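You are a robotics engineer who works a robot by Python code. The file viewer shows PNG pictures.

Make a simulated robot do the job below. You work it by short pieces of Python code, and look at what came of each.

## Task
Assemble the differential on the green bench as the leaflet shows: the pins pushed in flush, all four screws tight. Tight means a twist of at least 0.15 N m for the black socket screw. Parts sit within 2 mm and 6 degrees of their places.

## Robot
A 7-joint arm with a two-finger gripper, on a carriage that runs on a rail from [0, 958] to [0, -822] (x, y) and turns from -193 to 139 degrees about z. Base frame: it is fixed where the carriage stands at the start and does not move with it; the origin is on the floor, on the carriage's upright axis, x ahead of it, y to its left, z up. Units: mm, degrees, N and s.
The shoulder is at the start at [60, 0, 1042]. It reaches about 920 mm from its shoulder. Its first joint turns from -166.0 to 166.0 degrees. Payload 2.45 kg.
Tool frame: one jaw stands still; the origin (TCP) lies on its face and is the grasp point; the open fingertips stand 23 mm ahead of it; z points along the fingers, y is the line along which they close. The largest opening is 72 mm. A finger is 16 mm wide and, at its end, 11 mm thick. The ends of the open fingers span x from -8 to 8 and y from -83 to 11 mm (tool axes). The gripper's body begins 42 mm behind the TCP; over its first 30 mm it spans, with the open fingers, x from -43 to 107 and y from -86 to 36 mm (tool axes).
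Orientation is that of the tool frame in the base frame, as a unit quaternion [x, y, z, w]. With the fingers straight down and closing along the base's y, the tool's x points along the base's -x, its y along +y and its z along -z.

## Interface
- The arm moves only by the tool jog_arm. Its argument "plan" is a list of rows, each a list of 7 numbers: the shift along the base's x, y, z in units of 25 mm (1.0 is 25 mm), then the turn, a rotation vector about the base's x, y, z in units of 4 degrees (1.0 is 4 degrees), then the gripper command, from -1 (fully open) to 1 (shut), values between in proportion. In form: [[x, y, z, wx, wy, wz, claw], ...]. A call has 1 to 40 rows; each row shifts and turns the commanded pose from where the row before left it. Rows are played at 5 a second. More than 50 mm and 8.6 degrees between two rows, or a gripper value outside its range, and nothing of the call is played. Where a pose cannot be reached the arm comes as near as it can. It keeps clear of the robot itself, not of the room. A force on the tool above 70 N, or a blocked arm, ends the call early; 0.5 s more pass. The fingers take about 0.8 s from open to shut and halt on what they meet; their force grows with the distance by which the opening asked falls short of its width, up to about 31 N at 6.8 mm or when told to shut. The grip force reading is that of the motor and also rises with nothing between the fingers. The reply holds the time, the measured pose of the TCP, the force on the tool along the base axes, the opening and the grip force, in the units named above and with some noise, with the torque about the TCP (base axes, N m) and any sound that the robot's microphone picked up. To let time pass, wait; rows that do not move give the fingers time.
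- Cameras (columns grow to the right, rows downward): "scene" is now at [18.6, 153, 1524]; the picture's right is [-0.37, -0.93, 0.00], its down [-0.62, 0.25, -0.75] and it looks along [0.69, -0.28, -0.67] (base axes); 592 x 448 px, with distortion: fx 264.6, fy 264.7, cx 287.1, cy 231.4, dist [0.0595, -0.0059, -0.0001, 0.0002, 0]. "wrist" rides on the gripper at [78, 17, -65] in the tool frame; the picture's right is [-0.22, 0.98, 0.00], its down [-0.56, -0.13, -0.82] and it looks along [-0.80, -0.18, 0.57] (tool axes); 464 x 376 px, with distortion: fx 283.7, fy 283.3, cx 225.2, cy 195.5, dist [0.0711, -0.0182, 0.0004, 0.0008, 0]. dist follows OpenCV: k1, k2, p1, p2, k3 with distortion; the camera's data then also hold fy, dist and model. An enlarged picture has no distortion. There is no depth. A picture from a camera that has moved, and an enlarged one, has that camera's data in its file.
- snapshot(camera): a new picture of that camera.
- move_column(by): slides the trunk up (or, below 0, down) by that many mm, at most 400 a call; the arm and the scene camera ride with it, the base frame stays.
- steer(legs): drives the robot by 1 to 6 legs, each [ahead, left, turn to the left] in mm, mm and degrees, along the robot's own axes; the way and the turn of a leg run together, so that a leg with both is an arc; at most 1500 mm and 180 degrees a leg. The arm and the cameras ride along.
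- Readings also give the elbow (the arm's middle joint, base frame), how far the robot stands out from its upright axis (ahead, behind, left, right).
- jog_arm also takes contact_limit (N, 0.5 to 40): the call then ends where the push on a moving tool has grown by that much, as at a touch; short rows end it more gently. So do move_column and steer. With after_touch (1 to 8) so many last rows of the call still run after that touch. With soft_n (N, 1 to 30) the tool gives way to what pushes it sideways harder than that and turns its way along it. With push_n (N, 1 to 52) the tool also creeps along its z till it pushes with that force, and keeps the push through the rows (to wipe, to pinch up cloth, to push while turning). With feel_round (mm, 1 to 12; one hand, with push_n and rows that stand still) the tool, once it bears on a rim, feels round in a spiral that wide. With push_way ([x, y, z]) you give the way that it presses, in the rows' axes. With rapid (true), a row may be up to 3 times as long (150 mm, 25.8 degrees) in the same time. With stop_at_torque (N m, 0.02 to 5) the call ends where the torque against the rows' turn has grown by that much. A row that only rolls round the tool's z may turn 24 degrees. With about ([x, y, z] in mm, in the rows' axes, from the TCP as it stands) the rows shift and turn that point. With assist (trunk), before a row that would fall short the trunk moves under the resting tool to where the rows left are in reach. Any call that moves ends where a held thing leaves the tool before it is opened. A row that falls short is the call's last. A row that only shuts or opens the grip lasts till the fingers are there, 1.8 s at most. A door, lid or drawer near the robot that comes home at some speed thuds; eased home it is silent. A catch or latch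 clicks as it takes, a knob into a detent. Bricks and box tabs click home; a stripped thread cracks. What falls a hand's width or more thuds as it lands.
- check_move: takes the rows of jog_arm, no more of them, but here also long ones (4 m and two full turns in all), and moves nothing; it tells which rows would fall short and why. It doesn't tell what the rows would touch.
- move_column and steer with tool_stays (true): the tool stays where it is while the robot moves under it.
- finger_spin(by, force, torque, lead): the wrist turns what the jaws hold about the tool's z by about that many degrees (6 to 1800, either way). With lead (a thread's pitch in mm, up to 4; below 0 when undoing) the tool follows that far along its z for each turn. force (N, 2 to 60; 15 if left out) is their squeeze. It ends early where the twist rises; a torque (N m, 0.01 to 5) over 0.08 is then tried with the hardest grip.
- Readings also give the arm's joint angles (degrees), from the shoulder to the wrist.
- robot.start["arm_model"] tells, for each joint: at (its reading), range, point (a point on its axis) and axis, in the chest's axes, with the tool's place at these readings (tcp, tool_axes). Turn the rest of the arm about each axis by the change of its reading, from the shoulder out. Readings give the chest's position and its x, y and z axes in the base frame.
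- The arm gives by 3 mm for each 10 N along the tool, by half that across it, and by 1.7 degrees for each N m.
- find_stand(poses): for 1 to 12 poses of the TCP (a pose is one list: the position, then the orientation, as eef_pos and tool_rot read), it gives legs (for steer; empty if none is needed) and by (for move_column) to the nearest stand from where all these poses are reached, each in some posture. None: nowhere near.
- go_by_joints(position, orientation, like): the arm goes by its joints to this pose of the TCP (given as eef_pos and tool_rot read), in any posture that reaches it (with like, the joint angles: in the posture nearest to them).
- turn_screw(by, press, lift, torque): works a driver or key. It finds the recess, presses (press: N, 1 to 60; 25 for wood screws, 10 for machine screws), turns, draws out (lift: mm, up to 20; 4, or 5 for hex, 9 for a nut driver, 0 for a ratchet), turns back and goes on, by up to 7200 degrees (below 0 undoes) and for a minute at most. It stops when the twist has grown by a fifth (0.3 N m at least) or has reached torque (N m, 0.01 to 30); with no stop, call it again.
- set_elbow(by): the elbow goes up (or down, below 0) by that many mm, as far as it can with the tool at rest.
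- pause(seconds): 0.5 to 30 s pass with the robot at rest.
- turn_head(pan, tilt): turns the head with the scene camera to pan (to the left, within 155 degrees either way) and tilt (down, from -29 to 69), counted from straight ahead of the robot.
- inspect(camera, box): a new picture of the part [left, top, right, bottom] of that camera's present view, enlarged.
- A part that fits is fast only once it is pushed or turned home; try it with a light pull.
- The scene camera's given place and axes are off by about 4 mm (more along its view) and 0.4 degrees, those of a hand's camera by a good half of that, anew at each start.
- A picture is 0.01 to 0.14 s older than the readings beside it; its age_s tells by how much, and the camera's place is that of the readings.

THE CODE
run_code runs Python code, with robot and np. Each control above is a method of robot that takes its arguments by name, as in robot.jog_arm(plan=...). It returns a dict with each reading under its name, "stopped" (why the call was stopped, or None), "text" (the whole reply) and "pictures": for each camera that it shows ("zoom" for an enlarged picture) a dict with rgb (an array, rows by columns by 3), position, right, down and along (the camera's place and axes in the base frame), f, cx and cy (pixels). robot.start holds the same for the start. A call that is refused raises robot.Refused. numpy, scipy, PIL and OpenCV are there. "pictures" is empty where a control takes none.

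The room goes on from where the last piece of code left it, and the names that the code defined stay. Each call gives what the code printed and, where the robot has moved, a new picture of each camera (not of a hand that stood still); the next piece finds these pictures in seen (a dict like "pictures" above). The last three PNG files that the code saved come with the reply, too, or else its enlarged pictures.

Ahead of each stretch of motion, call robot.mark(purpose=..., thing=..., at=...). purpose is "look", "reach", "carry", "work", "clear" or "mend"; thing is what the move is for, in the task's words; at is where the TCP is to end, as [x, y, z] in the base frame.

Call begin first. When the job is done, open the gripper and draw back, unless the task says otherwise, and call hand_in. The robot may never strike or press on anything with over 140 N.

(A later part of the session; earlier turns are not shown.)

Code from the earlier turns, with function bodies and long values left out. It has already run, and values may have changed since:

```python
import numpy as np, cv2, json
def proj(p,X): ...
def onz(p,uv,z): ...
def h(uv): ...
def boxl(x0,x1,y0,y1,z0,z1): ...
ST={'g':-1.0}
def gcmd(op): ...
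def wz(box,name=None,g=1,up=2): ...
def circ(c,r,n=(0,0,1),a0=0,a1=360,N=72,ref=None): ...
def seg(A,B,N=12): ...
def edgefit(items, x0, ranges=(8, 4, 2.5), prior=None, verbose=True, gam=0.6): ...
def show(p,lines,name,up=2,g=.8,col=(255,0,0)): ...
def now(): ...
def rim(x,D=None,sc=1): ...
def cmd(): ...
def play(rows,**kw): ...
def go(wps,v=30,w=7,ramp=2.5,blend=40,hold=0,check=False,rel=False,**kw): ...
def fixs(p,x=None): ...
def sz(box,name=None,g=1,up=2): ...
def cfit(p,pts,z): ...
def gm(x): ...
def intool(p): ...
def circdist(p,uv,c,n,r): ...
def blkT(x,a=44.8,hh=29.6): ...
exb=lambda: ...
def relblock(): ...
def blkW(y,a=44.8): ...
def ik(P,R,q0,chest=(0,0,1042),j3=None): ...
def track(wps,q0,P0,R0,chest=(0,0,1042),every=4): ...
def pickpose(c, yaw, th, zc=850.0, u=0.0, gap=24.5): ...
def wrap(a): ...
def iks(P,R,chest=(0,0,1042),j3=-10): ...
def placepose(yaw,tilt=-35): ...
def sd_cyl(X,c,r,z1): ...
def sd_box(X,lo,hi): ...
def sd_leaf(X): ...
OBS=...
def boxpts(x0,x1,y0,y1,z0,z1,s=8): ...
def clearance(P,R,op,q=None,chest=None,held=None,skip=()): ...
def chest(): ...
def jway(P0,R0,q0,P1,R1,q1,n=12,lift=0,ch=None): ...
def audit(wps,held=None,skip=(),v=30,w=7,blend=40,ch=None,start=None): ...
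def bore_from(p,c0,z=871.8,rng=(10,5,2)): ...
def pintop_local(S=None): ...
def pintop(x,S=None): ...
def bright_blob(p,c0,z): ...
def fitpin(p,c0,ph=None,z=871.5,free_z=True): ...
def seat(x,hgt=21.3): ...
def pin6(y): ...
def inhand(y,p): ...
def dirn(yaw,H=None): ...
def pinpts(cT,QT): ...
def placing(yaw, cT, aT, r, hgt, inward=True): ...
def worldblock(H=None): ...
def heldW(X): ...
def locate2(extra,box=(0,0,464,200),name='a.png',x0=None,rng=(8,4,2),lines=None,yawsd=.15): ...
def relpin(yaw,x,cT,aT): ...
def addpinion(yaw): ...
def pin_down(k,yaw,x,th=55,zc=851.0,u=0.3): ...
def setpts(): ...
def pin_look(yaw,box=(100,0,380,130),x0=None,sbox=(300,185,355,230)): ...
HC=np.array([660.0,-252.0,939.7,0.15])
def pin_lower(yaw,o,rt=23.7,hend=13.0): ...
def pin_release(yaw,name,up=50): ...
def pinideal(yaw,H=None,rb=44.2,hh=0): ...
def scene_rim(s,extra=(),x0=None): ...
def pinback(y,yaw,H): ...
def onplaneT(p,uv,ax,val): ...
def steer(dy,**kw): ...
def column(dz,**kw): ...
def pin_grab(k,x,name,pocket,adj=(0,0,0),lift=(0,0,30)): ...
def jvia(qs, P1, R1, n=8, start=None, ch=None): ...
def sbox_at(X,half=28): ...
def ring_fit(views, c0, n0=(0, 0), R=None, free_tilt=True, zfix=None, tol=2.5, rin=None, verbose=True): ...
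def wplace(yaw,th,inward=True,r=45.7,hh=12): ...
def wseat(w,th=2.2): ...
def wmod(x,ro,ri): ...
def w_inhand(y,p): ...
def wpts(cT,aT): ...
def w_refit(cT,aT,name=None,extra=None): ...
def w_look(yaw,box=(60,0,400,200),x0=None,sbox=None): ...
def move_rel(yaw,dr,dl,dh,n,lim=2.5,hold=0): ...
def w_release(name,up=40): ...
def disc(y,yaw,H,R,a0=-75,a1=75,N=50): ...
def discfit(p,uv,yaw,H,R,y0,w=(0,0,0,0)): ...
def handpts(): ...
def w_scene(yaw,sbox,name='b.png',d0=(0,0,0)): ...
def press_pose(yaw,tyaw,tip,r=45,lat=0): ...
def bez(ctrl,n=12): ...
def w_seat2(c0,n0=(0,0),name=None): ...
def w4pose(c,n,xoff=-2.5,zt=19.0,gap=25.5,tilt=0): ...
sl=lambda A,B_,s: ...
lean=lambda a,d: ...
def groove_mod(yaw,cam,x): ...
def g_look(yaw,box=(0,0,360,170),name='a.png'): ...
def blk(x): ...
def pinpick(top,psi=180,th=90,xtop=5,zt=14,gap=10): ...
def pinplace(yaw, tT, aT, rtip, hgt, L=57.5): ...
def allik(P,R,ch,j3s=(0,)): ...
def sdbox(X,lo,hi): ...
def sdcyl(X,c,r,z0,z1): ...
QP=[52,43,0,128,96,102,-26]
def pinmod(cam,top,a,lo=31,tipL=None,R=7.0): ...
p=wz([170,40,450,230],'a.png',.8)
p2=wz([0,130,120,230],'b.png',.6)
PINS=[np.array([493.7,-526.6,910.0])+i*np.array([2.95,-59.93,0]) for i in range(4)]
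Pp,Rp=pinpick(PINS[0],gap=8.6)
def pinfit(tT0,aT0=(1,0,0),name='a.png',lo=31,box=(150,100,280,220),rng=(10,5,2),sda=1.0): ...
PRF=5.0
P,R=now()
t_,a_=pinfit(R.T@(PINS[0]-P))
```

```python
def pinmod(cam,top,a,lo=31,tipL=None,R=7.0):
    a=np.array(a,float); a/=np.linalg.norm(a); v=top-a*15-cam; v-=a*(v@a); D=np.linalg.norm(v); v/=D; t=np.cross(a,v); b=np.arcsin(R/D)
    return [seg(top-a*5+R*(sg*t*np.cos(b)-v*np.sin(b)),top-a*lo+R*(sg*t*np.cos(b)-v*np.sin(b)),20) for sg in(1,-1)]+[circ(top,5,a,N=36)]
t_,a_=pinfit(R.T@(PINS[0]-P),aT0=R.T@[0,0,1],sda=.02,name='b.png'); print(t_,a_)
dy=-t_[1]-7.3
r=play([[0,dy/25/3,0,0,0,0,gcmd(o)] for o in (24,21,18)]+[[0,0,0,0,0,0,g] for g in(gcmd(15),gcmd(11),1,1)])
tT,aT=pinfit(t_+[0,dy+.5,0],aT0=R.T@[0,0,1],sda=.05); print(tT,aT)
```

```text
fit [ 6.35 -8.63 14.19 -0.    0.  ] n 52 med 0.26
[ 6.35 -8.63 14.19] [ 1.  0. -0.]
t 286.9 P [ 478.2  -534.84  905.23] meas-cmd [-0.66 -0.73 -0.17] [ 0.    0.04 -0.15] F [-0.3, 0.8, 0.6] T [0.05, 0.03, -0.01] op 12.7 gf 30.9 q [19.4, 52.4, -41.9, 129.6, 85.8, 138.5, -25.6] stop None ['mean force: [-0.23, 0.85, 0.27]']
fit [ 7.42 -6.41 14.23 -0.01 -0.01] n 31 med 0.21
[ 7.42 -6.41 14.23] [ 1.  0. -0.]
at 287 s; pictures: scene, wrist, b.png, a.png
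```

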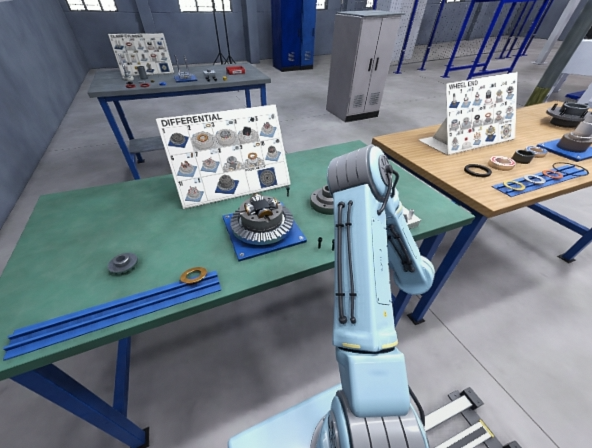

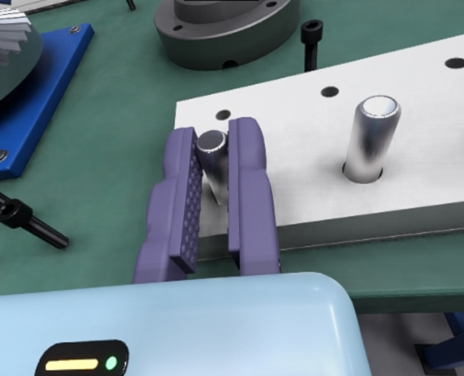

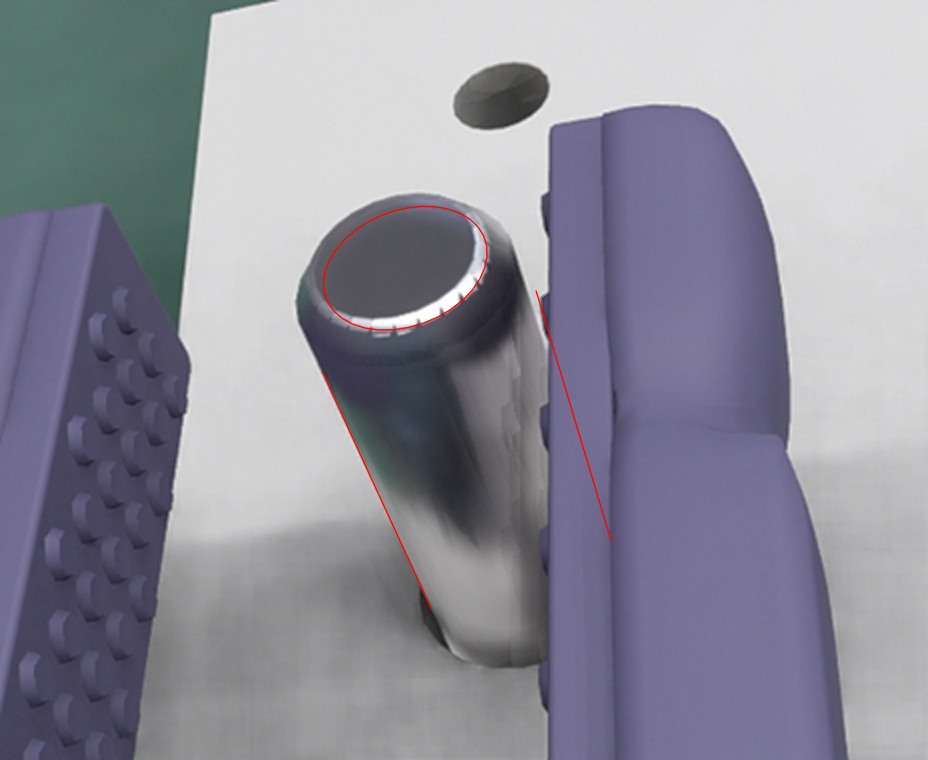

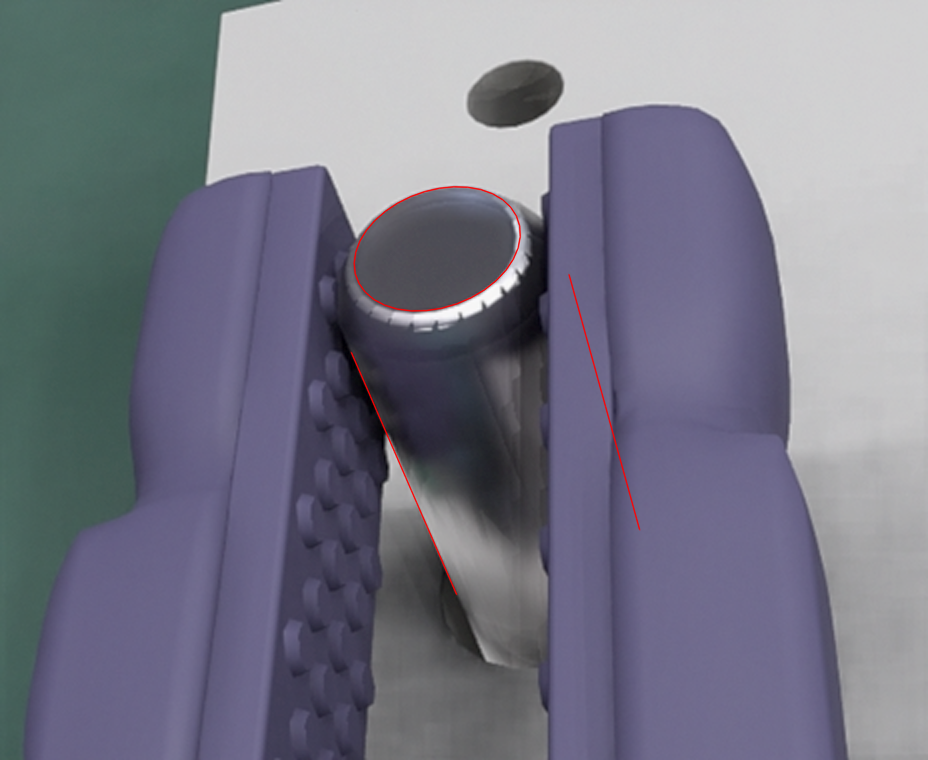

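```python
tT=np.array([6.0,-6.4,15.7]); aT=np.array([1.,0,0]); PL=57.0
def ppts(tT,aT,L=None): return np.vstack([circ(tT-aT*a,7,aT,N=13) for a in np.linspace(0,L or PL,8)])
def pin_carry(yaw,q1,rtip=55,hgt=12,c2=None,c1=None):
    P0,R0=cmd(); q0=ST['r']['joint angles']; P1,R1=pinplace(yaw,tT,aT,rtip,hgt,PL)
    Pa=P0+[0,0,45]; Pe=P1+[0,0,20]+6*dirn(yaw)
    w2=jway(Pa,R0,q0,Pe,R1,q1,n=16)
    B=bez([Pa,Pa+([0,20,110] if c1 is None else c1),Pe+(np.array([-50,-30,70]) if c2 is None else c2),Pe],16)
    return [(P0+[0,0,28],R0),(Pa,R0)]+[(b,R) for b,(P,R) in zip(B,w2)]+[(P1,R1)]
wps=pin_carry(-90,[12,41,0,73,-22,78,-124])
qe=audit(wps,held=ppts(tT,aT),skip=('p0','holder'),v=40,w=8.4,blend=14)
```

```text
35 rows; maxstep [2. 4. 0. 3. 5. 6. 5.] ikerr 0.0 minJ6 87.0 end [  -9.   46.  -42.   72.    5.   87. -147.] 
 {'finger': ('p1', 32.4, 0), 'body': ('bench', 27.9, 0), 'wrist': ('bench', 68.6, 0), 'arm': ('bench', 102.5, 0), 'held': ('case', 6.0, 34)}
every row is in reach
at 287 s; pictures: scene, wrist
```

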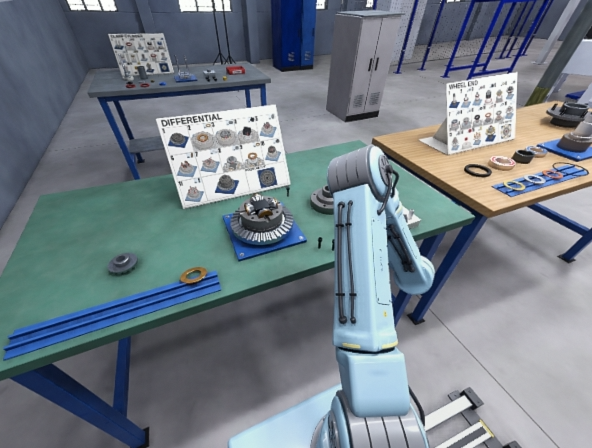

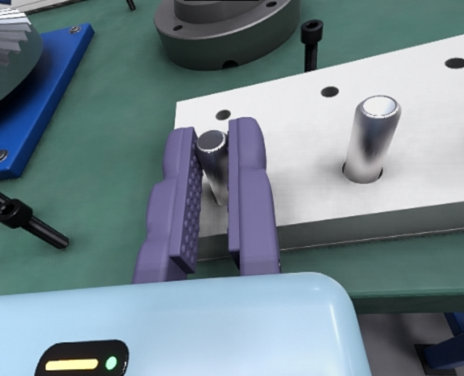

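```python
robot.mark(purpose='carry',thing='pin',at=pinplace(-90,tT,aT,23,0,PL)[0].round().tolist())
r=play([[0,0,d/25,0,0,0,1] for d in (2,4,6,7,7)],contact_limit=12)
if not r['stopped']:
    wps[0]=(cmd()[0]+[0,0,8],wps[0][1])
    r=go(wps,v=40,w=8.4,blend=14,hold=2)
    SB=sbox_at(HC[:3]+[0,-50,5],30); s=sz(SB); P,R=now(); show(s,rim(HC)+[circ(P+R@tT,5,R@aT),circ(P+R@(tT-aT*PL),5,R@aT)]+pinmod(s['position'],P+R@tT,R@aT,PL-5)[:2],'b.png',g=.7)
    p=wz([120,70,340,250]); show(p,rim(HC)+[circ(P+R@tT,5,R@aT)],'a.png',g=.7)
```

```text
t 288.6 P [ 477.96 -534.95  931.02] meas-cmd [-0.84 -0.72 -0.4 ] [-0.01  0.17 -0.07] F [0.7, -0.1, -0.8] T [0.0, 0.02, -0.02] op 12.7 gf 31.2 q [17.3, 49.4, -45.3, 130.0, 86.6, 135.7, -20.8] stop None []
t 295.9 P [ 654.04 -358.06  968.  ] meas-cmd [ 0.2  -0.06  0.75] [ 0.02  0.19 -0.15] F [0.1, 0.2, -0.8] T [0.0, 0.01, 0.01] op 12.7 gf 30.6 q [3.6, 41.5, -16.1, 71.0, -12.2, 82.0, -133.2] stop None ['mean force: [-0.03, 0.18, -0.9]']
at 296 s; pictures: scene, wrist, b.png, a.png
```

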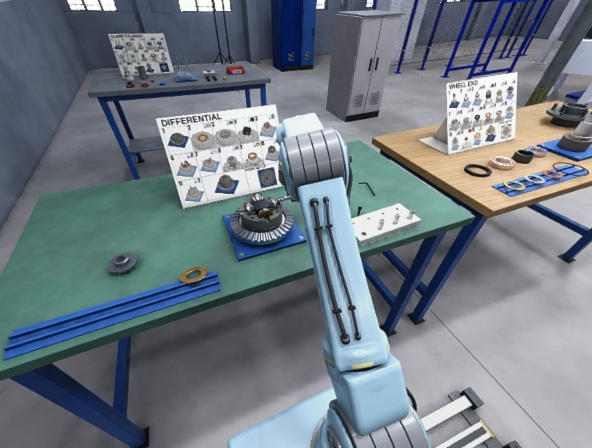

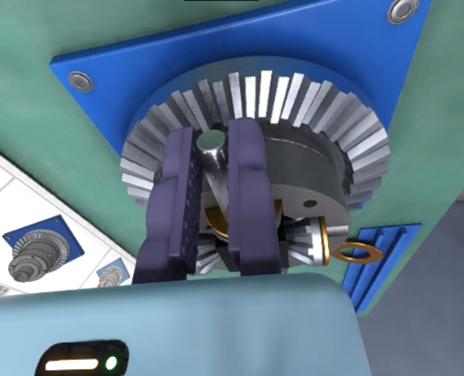

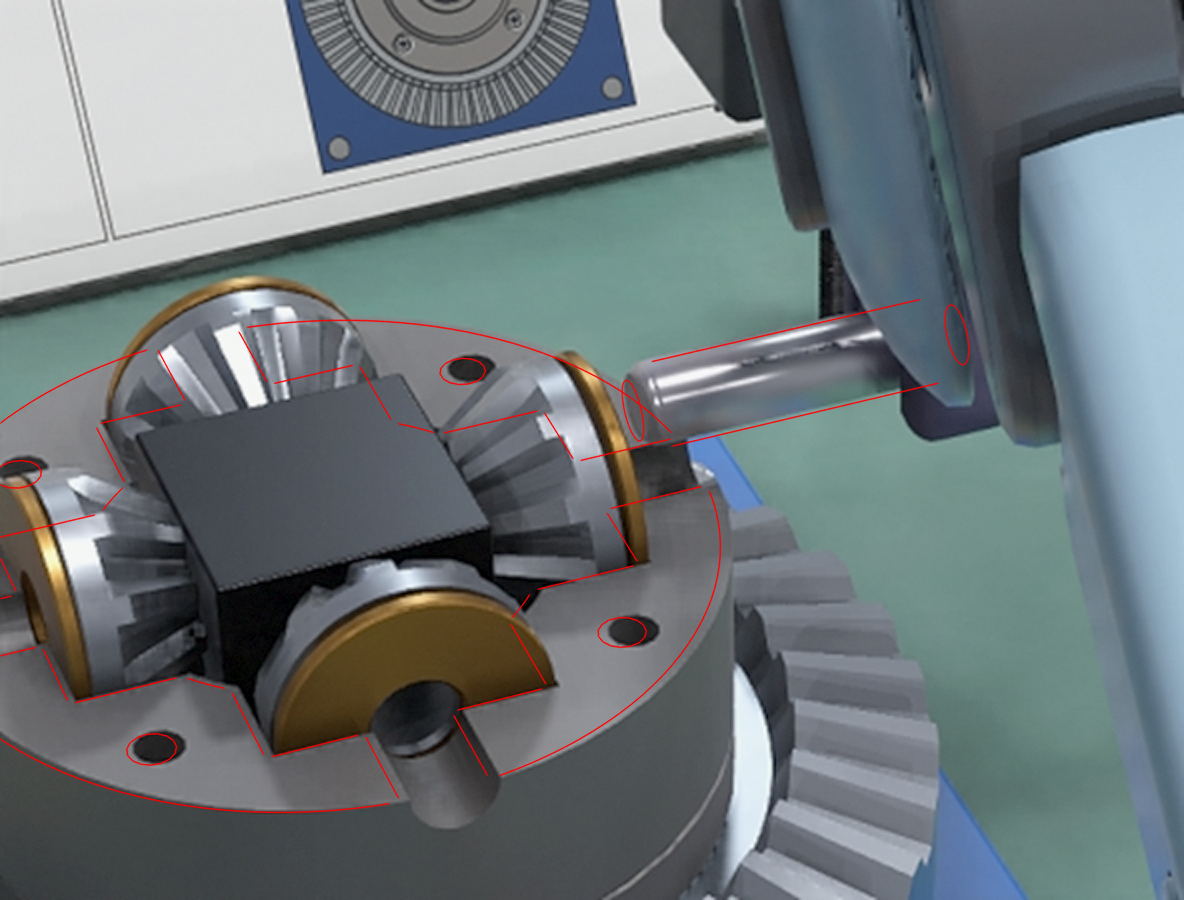

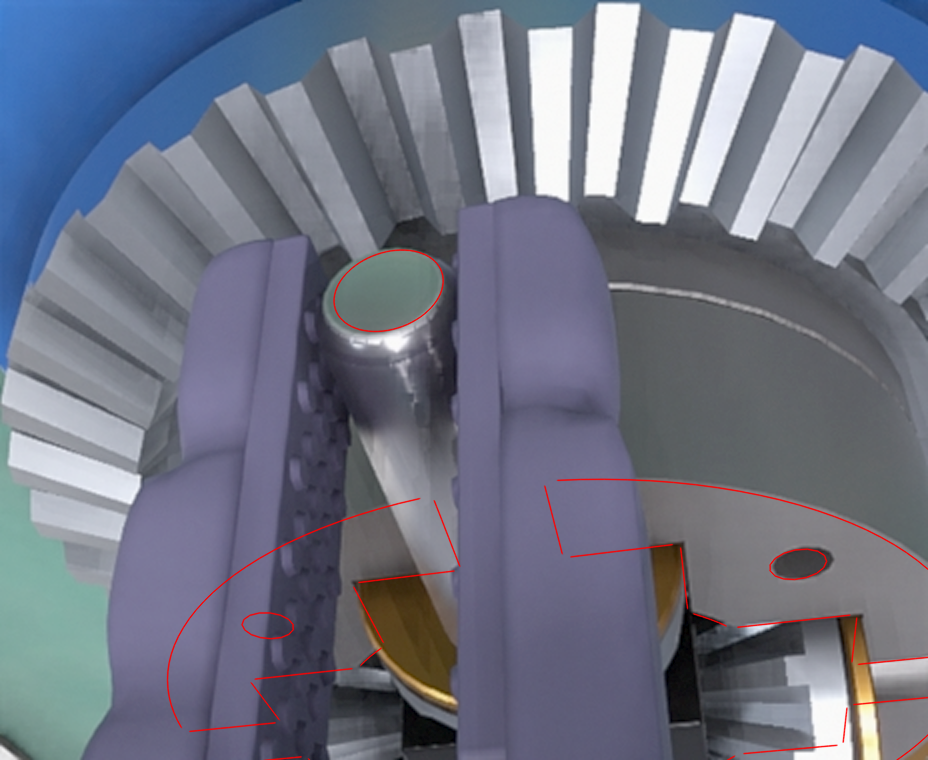

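```python
PL=57.5
def handmask2(p,extra=()):
    H,W=p['rgb'].shape[:2]; m=np.ones((H,W),np.uint8); op=p['op']
    for b in ((-8.5,8.5,-.6,15,-45,23.5),(-8.5,8.5,-op-15,-op+.6,-45,23.5)):
        cv2.fillConvexPoly(m,cv2.convexHull(proj(p,np.vstack(boxl(*b))@p['R'].T+p['P']).astype(np.int32)),0)
    X=np.array([[x,y,-41] for x in(21,40) for y in np.linspace(-86,30,7)])@p['R'].T+p['P']; cv2.fillConvexPoly(m,cv2.convexHull(proj(p,X).astype(np.int32)),0)
    for E in extra: cv2.fillConvexPoly(m,cv2.convexHull(proj(p,E).astype(np.int32)),0)
    return cv2.erode(m,np.ones((7,7),np.uint8))
INPINS=[]
def inpinpts(): return [np.vstack([circ(HC[:3]+dirn(y)*a,7.3,dirn(y),N=13) for a in(46,66)]) for y in INPINS]
def pin_rel(yaw,x):
    P,R=now(); d=dirn(yaw); t=np.array([-d[1],d[0],0]); c=P+R@(tT-aT*PL)-x[:3]; a=R@aT
    print('tip r',round(c@d,2),'lat',round(c@t,2),'h',round(c[2],2),'pitch/yaw',np.degrees([a[2],a@t]).round(2),'outer end r',round(c@d+PL,1)); return np.array([c@d,c@t,c[2]])
def pin_look(yaw,box=(100,90,400,290),name='a.png'):
    p=wz(box); p['mask']=handmask2(p,[worldblock(),heldW(ppts(tT,aT))]+setpts()+inpinpts())
    x=edgefit([(p,rim)],HC,(10,5,2),prior=lambda x:np.r_[(x[3]-HC[3])*10,(x[:3]-HC[:3])*.3]); P,R=now()
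    show(p,rim(x)+pinmod(p['position'],P+R@tT,R@aT,PL-5),name,g=.7); o=pin_rel(yaw,x); print('by pose',end=' '); pin_rel(yaw,HC); return o
o=pin_look(-90)
```

```text
fit [ 659.42 -253.06  940.18    0.15] n 36 med 0.01
tip r 53.5 lat 0.82 h 12.12 pitch/yaw [-0.02 -0.15] outer end r 111.0
by pose tip r 54.56 lat 0.24 h 12.6 pitch/yaw [-0.02 -0.15] outer end r 112.1
at 296 s; pictures: a.png
```

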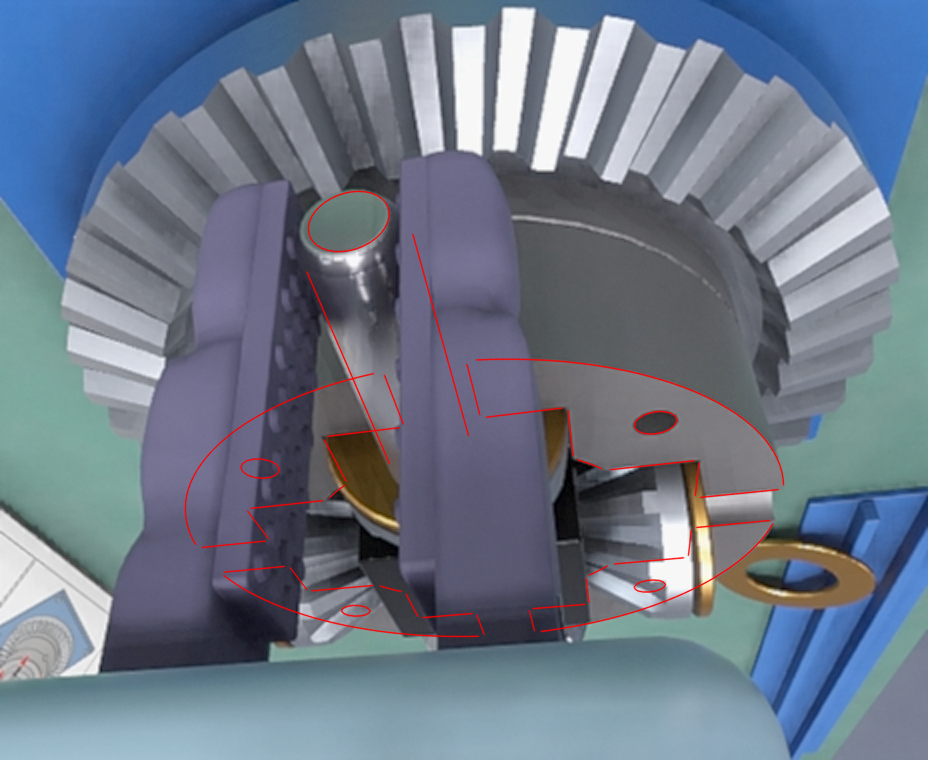

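```python
r=play(move_rel(-90,-2.5,-.6,-9,3)+move_rel(-90,-.5,0,-5,7),contact_limit=2)
o=pin_look(-90); s=sz(SB,'b.png',.7)
```

```text
t 298.6 P [ 653.46 -355.92  954.03] meas-cmd [ 0.16 -0.9   0.52] [ 0.07  0.13 -0.17] F [0.5, 0.9, 0.6] T [0.0, 0.0, -0.01] op 12.7 gf 30.8 q [3.5, 41.8, -15.8, 72.8, -11.1, 79.4, -132.2] stop stopped in row 10: the force on the tool changed by as much as was asked; the commanded pose now lies on the row's line, as far along as the tool got []
fit [ 659.82 -252.97  939.28    0.15] n 12 med 0.07
tip r 51.44 lat -0.1 h -0.9 pitch/yaw [-0.08 -0.19] outer end r 108.9
by pose tip r 52.41 lat -0.28 h -1.32 pitch/yaw [-0.08 -0.19] outer end r 109.9
at 299 s; pictures: scene, wrist, a.png, b.png
```

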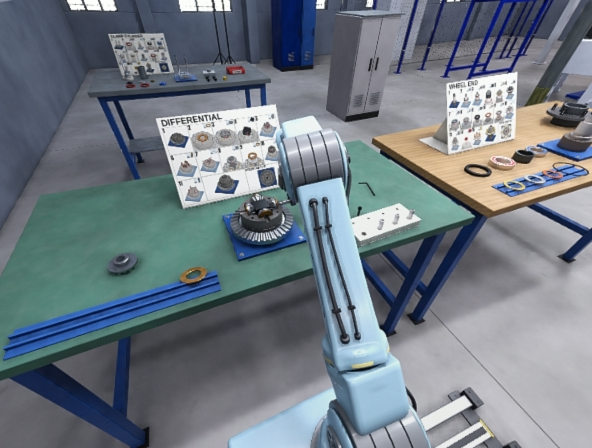

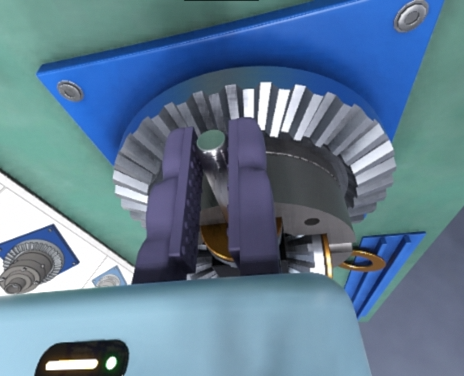

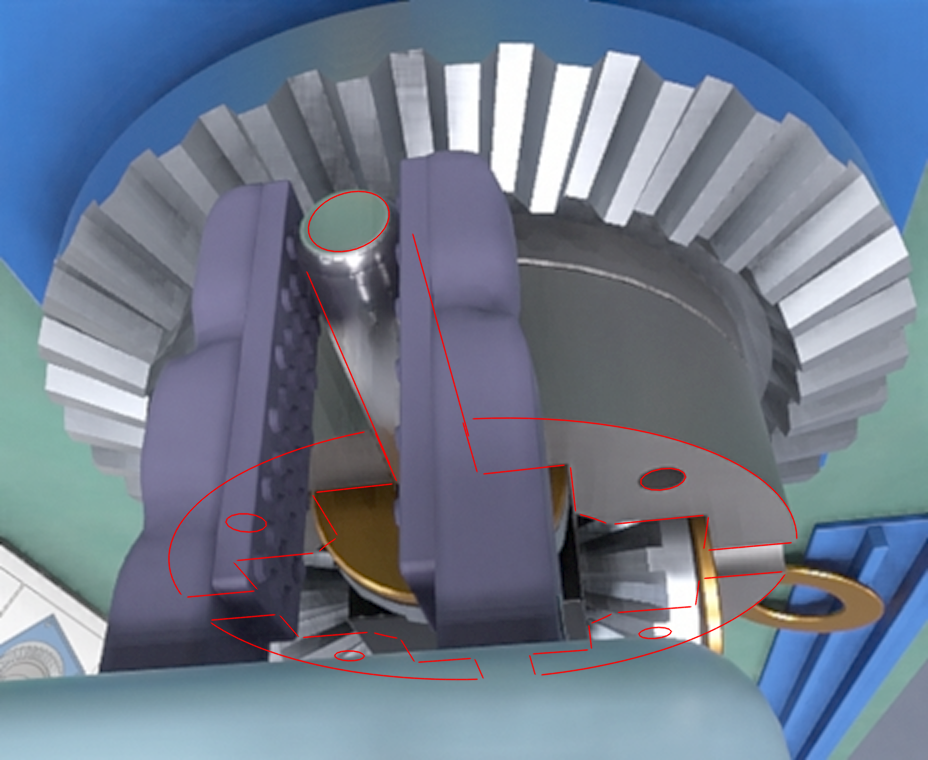

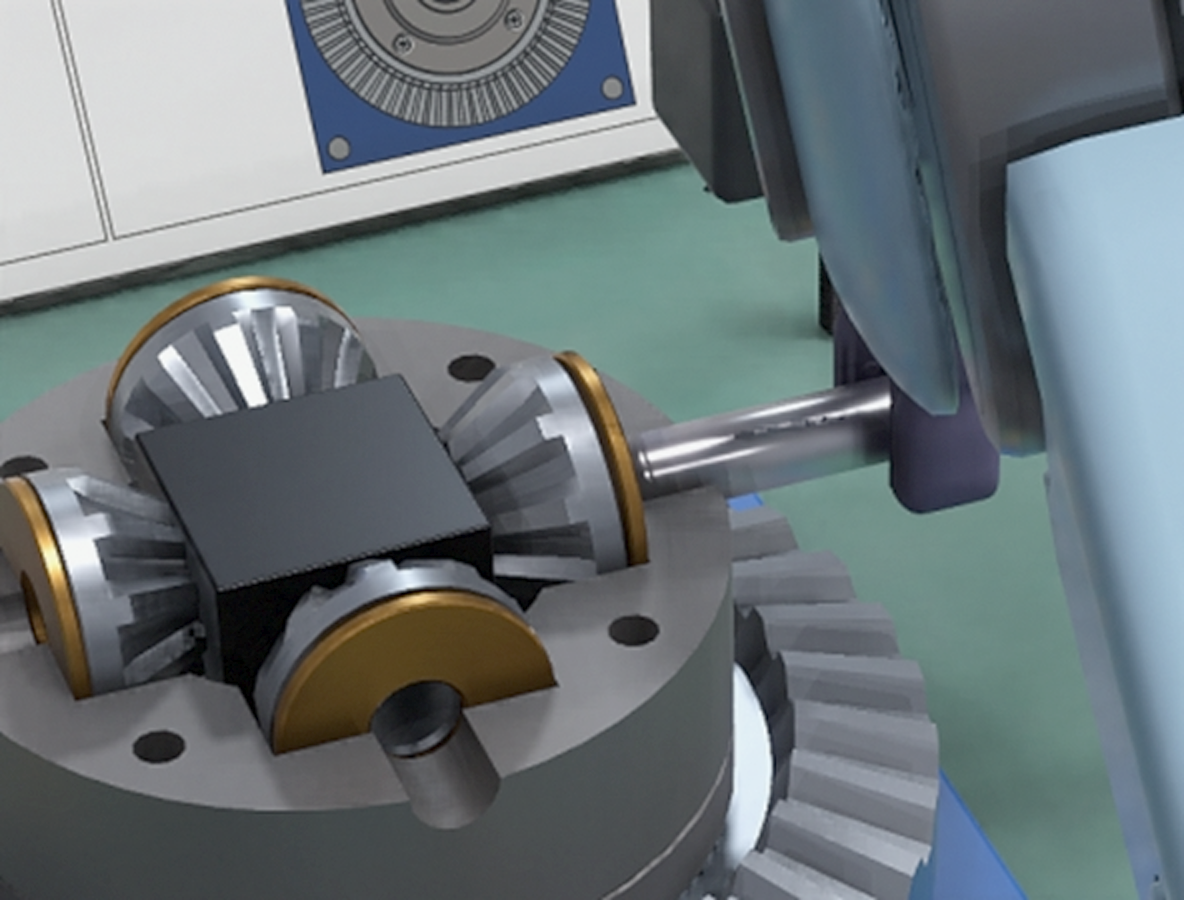

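```python
r=play(move_rel(-90,-12,0,0.4,8)+move_rel(-90,-16,0,0,7),contact_limit=10)
o=pin_look(-90,box=(100,90,420,330)); s=sz(SB,'b.png',.7)
```

```text
t 301.9 P [ 653.72 -326.71  954.75] meas-cmd [0.42 1.52 0.39] [-0.11  0.01 -0.  ] F [0.8, -1.5, -0.9] T [-0.06, 0.0, -0.01] op 12.7 gf 31.1 q [0.7, 41.0, -15.5, 74.2, -11.2, 78.5, -128.9] stop None []
fit [ 660.11 -253.83  939.97    0.14] n 54 med 0.17
tip r 21.39 lat -0.05 h -0.98 pitch/yaw [ 0.04 -0.19] outer end r 78.9
by pose tip r 23.22 lat 0.05 h -0.71 pitch/yaw [ 0.04 -0.19] outer end r 80.7
at 302 s; pictures: scene, wrist, a.png, b.png
```

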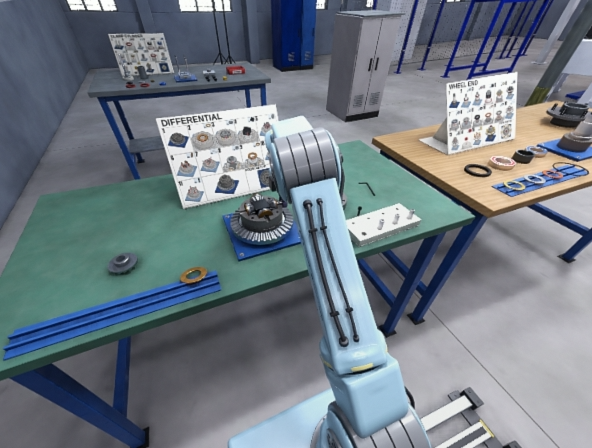

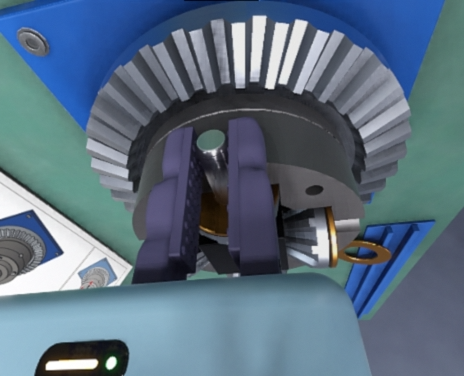

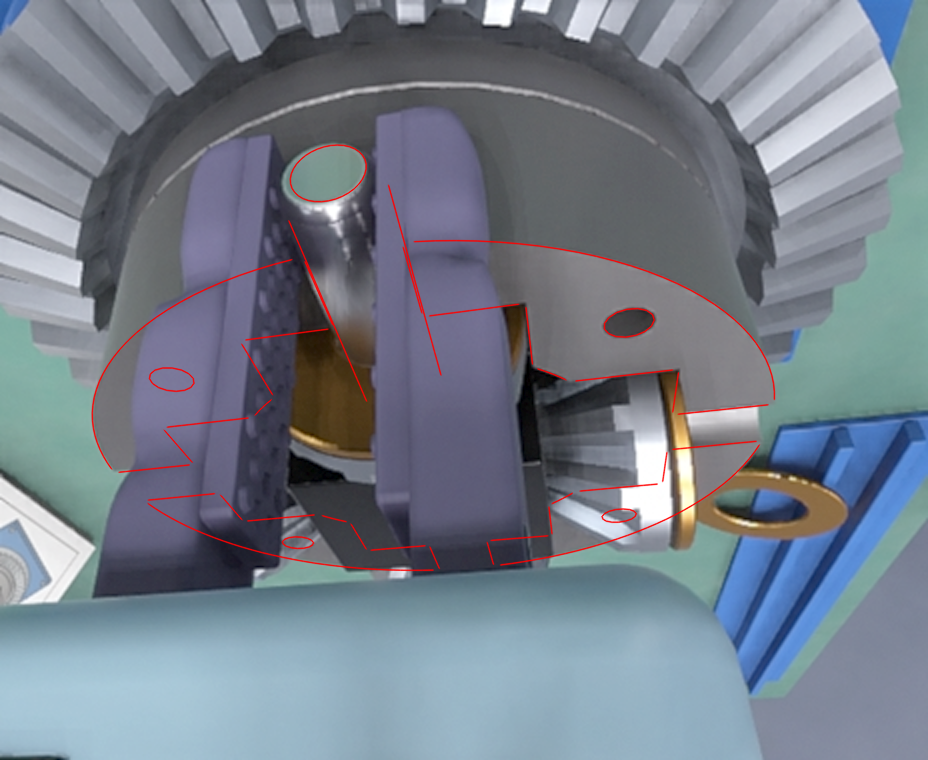

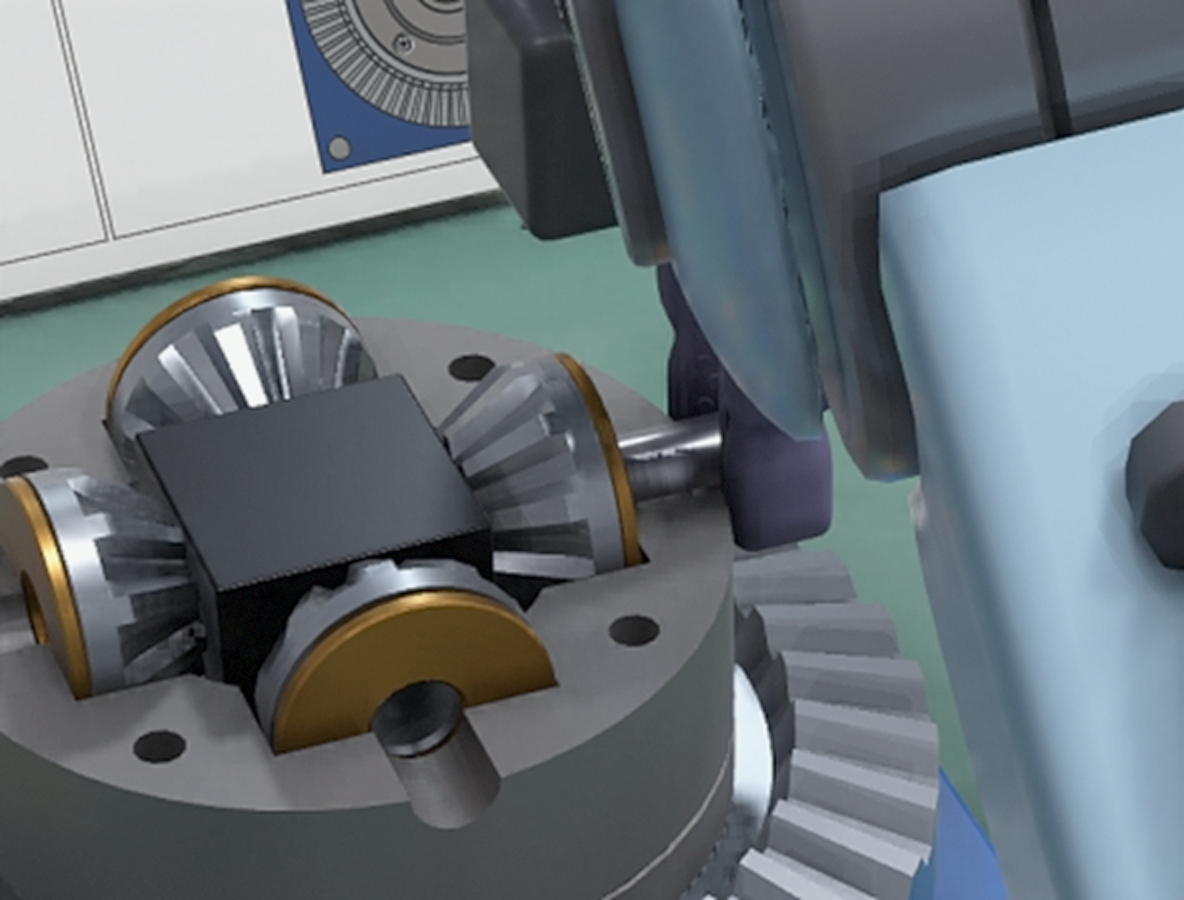

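```python
def rowsg(yaw,steps):
    d=dirn(yaw); t=np.array([-d[1],d[0],0]); return [[float(a) for a in (dr*d+dl*t+np.array([0,0,dh]))/25]+[0,0,0,gcmd(op)] for dr,dl,dh,op in steps]
def tcp_rel(yaw):
    d=dirn(yaw); t=np.array([-d[1],d[0],0]); c=now()[0]-HC[:3]; o=np.array([c@d,c@t,c[2]]); print('tcp r,lat,h',o); return o
def pin_regrip(yaw):
    robot.mark(purpose='work',thing='pin',at=(HC[:3]+73.2*dirn(yaw)+[0,0,12]).round().tolist())
    r=play(rowsg(yaw,[(0,0,0,19)]))
    o=tcp_rel(yaw); dl=-o[1]+1.5
    r=play(rowsg(yaw,[(1,-1.5,0,19),(5,0,0,19),(8,0,0,19),(6,0,-1,16),(0,dl*.4,-1,6),(0,dl*.4,-1,0),(-1,dl*.2,0,0)]))
    return tcp_rel(yaw)
o=pin_regrip(-90); p=wz([120,70,340,250],'a.png',.7); s=sz(SB,'b.png',.7)
```

```text
t 302.4 P [ 653.47 -326.7   954.79] meas-cmd [0.03 1.24 0.38] [-0.09  0.02  0.  ] F [-1.5, -1.3, -0.8] T [-0.01, 0.0, 0.05] op 18.9 gf 0.0 q [0.7, 41.0, -15.5, 74.2, -11.3, 78.5, -128.9] stop None ['mean force: [-1.01, -0.34, -0.4]']
tcp r,lat,h [74.68 -6.72 15.09]
t 304.3 P [ 659.56 -345.75  952.33] meas-cmd [-0.84  0.92  0.97] [0.03 0.04 0.01] F [0.8, 0.0, -0.4] T [-0.04, -0.05, -0.01] op 0.2 gf 22.6 q [3.0, 42.5, -15.0, 71.4, -11.8, 80.0, -130.9] stop None []
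tcp r,lat,h [93.75 -0.69 12.63]
at 304 s; pictures: scene, wrist, a.png, b.png
```

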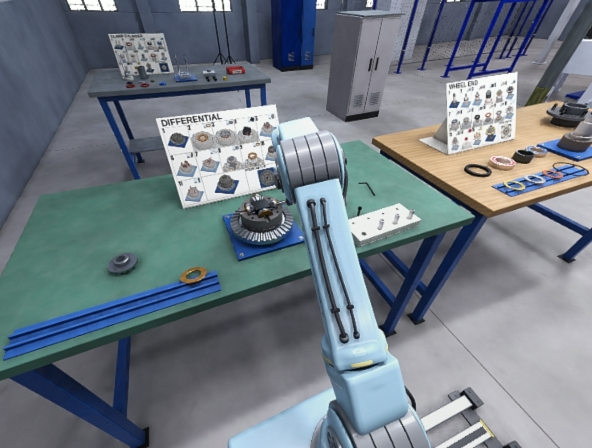

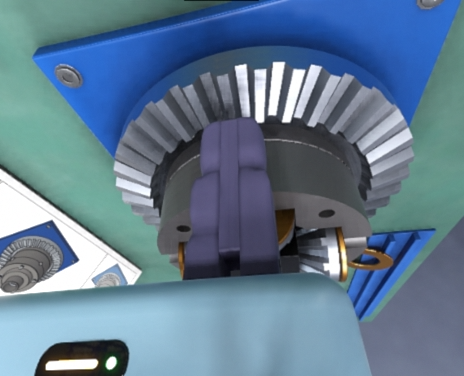

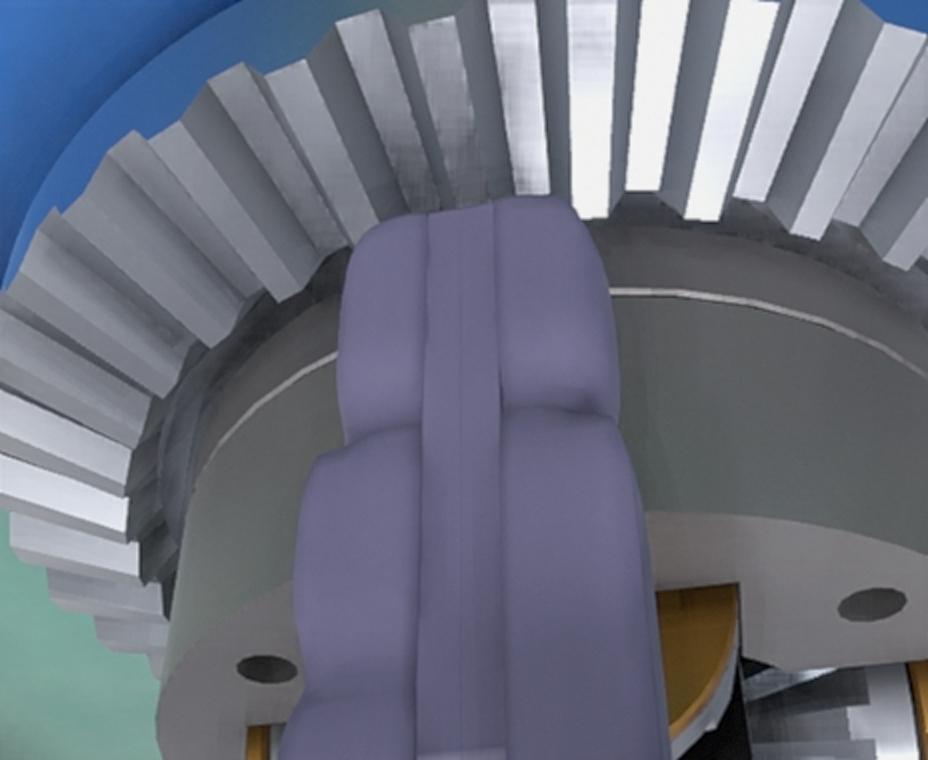

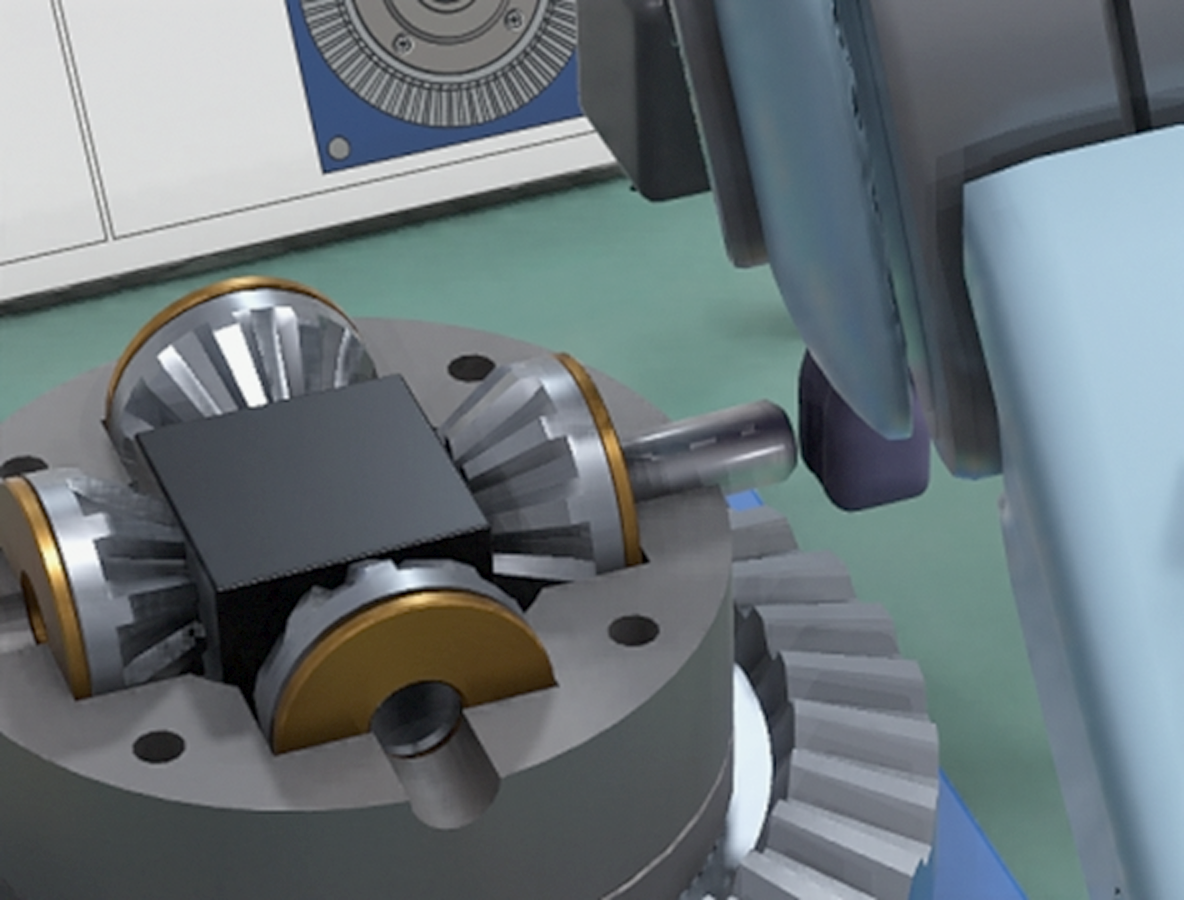

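```python
r=play(move_rel(-90,-17,0,-.5,8)+move_rel(-90,-7,0,0,7),contact_limit=9)
o=tcp_rel(-90); s=sz(SB,'b.png',.7)
```

```text
t 307.4 P [ 659.67 -325.03  951.48] meas-cmd [-0.46 -3.35  0.36] [-0.18 -0.04  0.05] F [1.4, -4.4, 0.0] T [-0.11, 0.05, 0.0] op 0.2 gf 22.9 q [1.0, 42.0, -14.9, 72.7, -11.8, 78.9, -128.5] stop None []
tcp r,lat,h [73.03 -0.52 11.78]
at 307 s; pictures: scene, wrist, b.png
```

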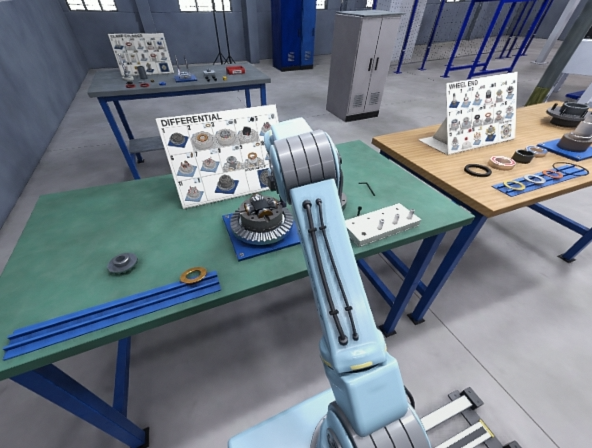

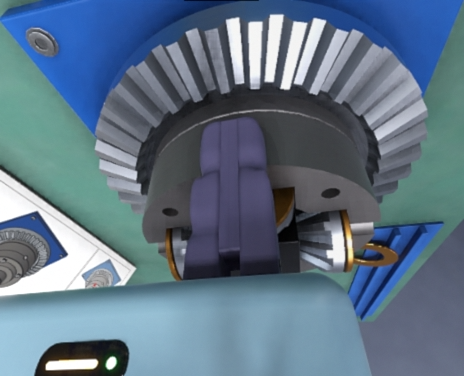

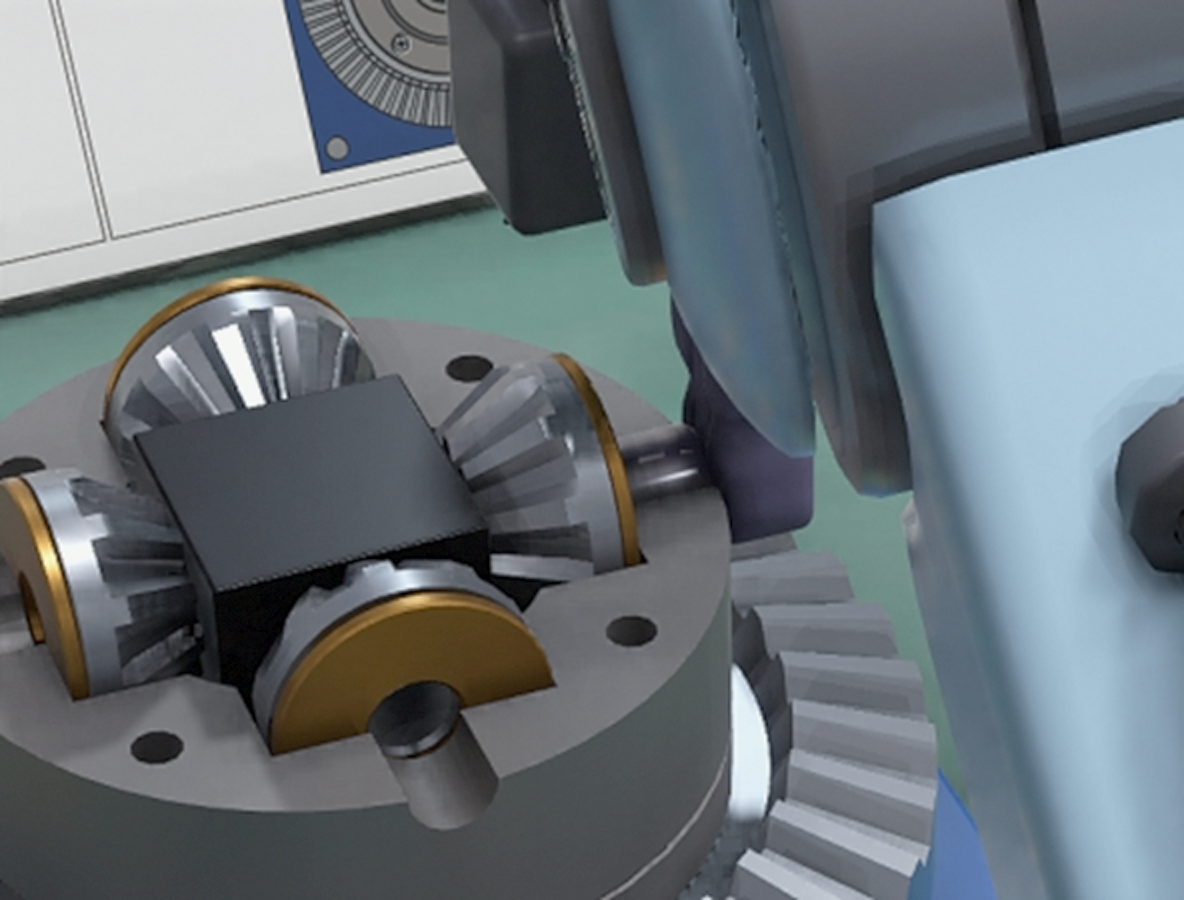

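```python
OBS.pop('p0'); INPINS.append(-90)
def pin_reach_path(i,yaw,c1=(-70,-50,40),c2=(-10,30,150),up=45):
    P0,R0=cmd(); q0=ST['r']['joint angles']; Pp,Rp=pinpick(PINS[i],gap=9.5); Ph=Pp+[-24,0,8]; Pa=P0+12*dirn(yaw)+[0,0,up]
    w2=jway(Pa,R0,q0,Ph,Rp,QP,n=16); B=bez([Pa,Pa+c1,Ph+c2,Ph],16)
    return [(P0+8*dirn(yaw)+[0,0,4],R0),(Pa,R0,gcmd(10))]+[(b,R,gcmd(28)) for b,(P,R) in zip(B,w2)]
wps=pin_reach_path(1,-90); qe=audit(wps,v=40,w=8.4,blend=14)
```

```text
34 rows; maxstep [2. 2. 0. 3. 6. 6. 4.] ikerr 0.0 minJ6 80.0 end [ 47.  45. -15. 122.  87. 111. -19.] 
 {'finger': ('case', 2.5, 0), 'body': ('set-90', 36.7, 0), 'wrist': ('set-90', 77.0, 0), 'arm': ('set-90', 115.7, 0)}
every row is in reach
at 307 s; pictures: scene, wrist
```

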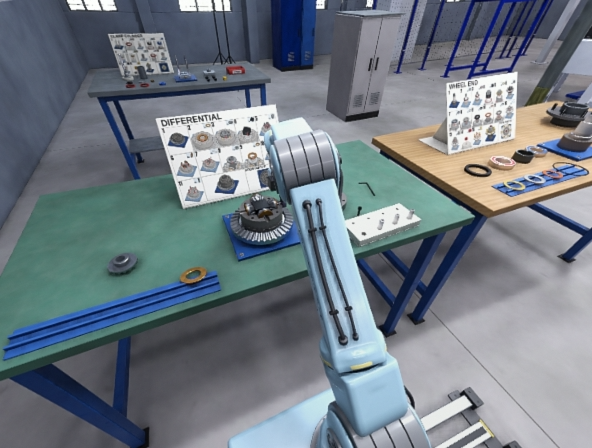

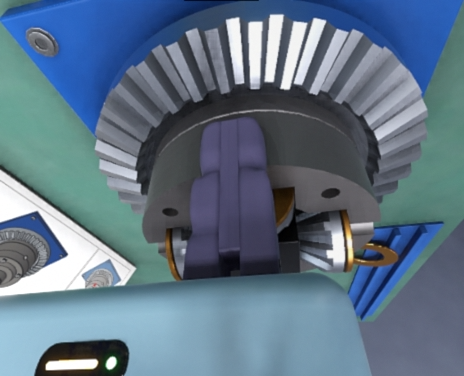

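```python
def pin_reach_path(i,yaw,c1=(-70,-50,40),c2=(-25,30,150),up=45):
    P0,R0=cmd(); q0=ST['r']['joint angles']; Pp,Rp=pinpick(PINS[i],gap=11,zt=14); Ph=Pp+[-20,0,14]; Pa=P0+12*dirn(yaw)+[0,0,up]
    w2=jway(Pa,R0,q0,Ph,Rp,QP,n=16); B=bez([Pa,Pa+c1,Ph+c2,Ph],16)
    return [(P0+8*dirn(yaw)+[0,0,4],R0),(Pa,R0,gcmd(10))]+[(b,R,gcmd(28)) for b,(P,R) in zip(B,w2)]+[(Pp,Rp)]
wps=pin_reach_path(1,-90); qe=audit(wps,v=40,w=8.4,blend=14)
robot.mark(purpose='reach',thing='pin',at=wps[-1][0].round().tolist())
r=go(wps,v=40,w=8.4,blend=14,ramp=4,hold=1)
P,R=now(); print(R.T@(PINS[1]-P)); t_,a_=pinfit(R.T@(PINS[1]-P),aT0=R.T@[0,0,1],sda=.02); print(t_,a_)
s=sz(sbox_at(HC[:3]+[0,-25,5],26),'b.png',.7)
```

```text
35 rows; maxstep [2. 2. 0. 3. 6. 6. 4.] ikerr 0.0 minJ6 80.0 end [ 45.  47. -15. 119.  91. 110. -17.] 
 {'finger': ('case', 2.5, 0), 'body': ('bench', 19.5, 34), 'wrist': ('bench', 60.9, 34), 'arm': ('bench', 95.8, 34)}
every row is in reach
t 315.2 P [ 481.92 -596.88  906.82] meas-cmd [-0.91  0.81  2.28] [-0.47 -0.17  0.25] F [-0.5, 0.2, -0.9] T [0.01, 0.0, 0.0] op 27.6 gf 0.0 q [24.5, 55.9, -44.0, 119.2, 85.0, 137.3, -18.7] stop None []
[  3.22 -10.26  14.78]
fit [ 5.13 -9.13 14.24 -0.   -0.  ] n 55 med 0.49
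[ 5.13 -9.13 14.24] [1.   0.01 0.  ]
at 315 s; pictures: scene, wrist, a.png, b.png
```

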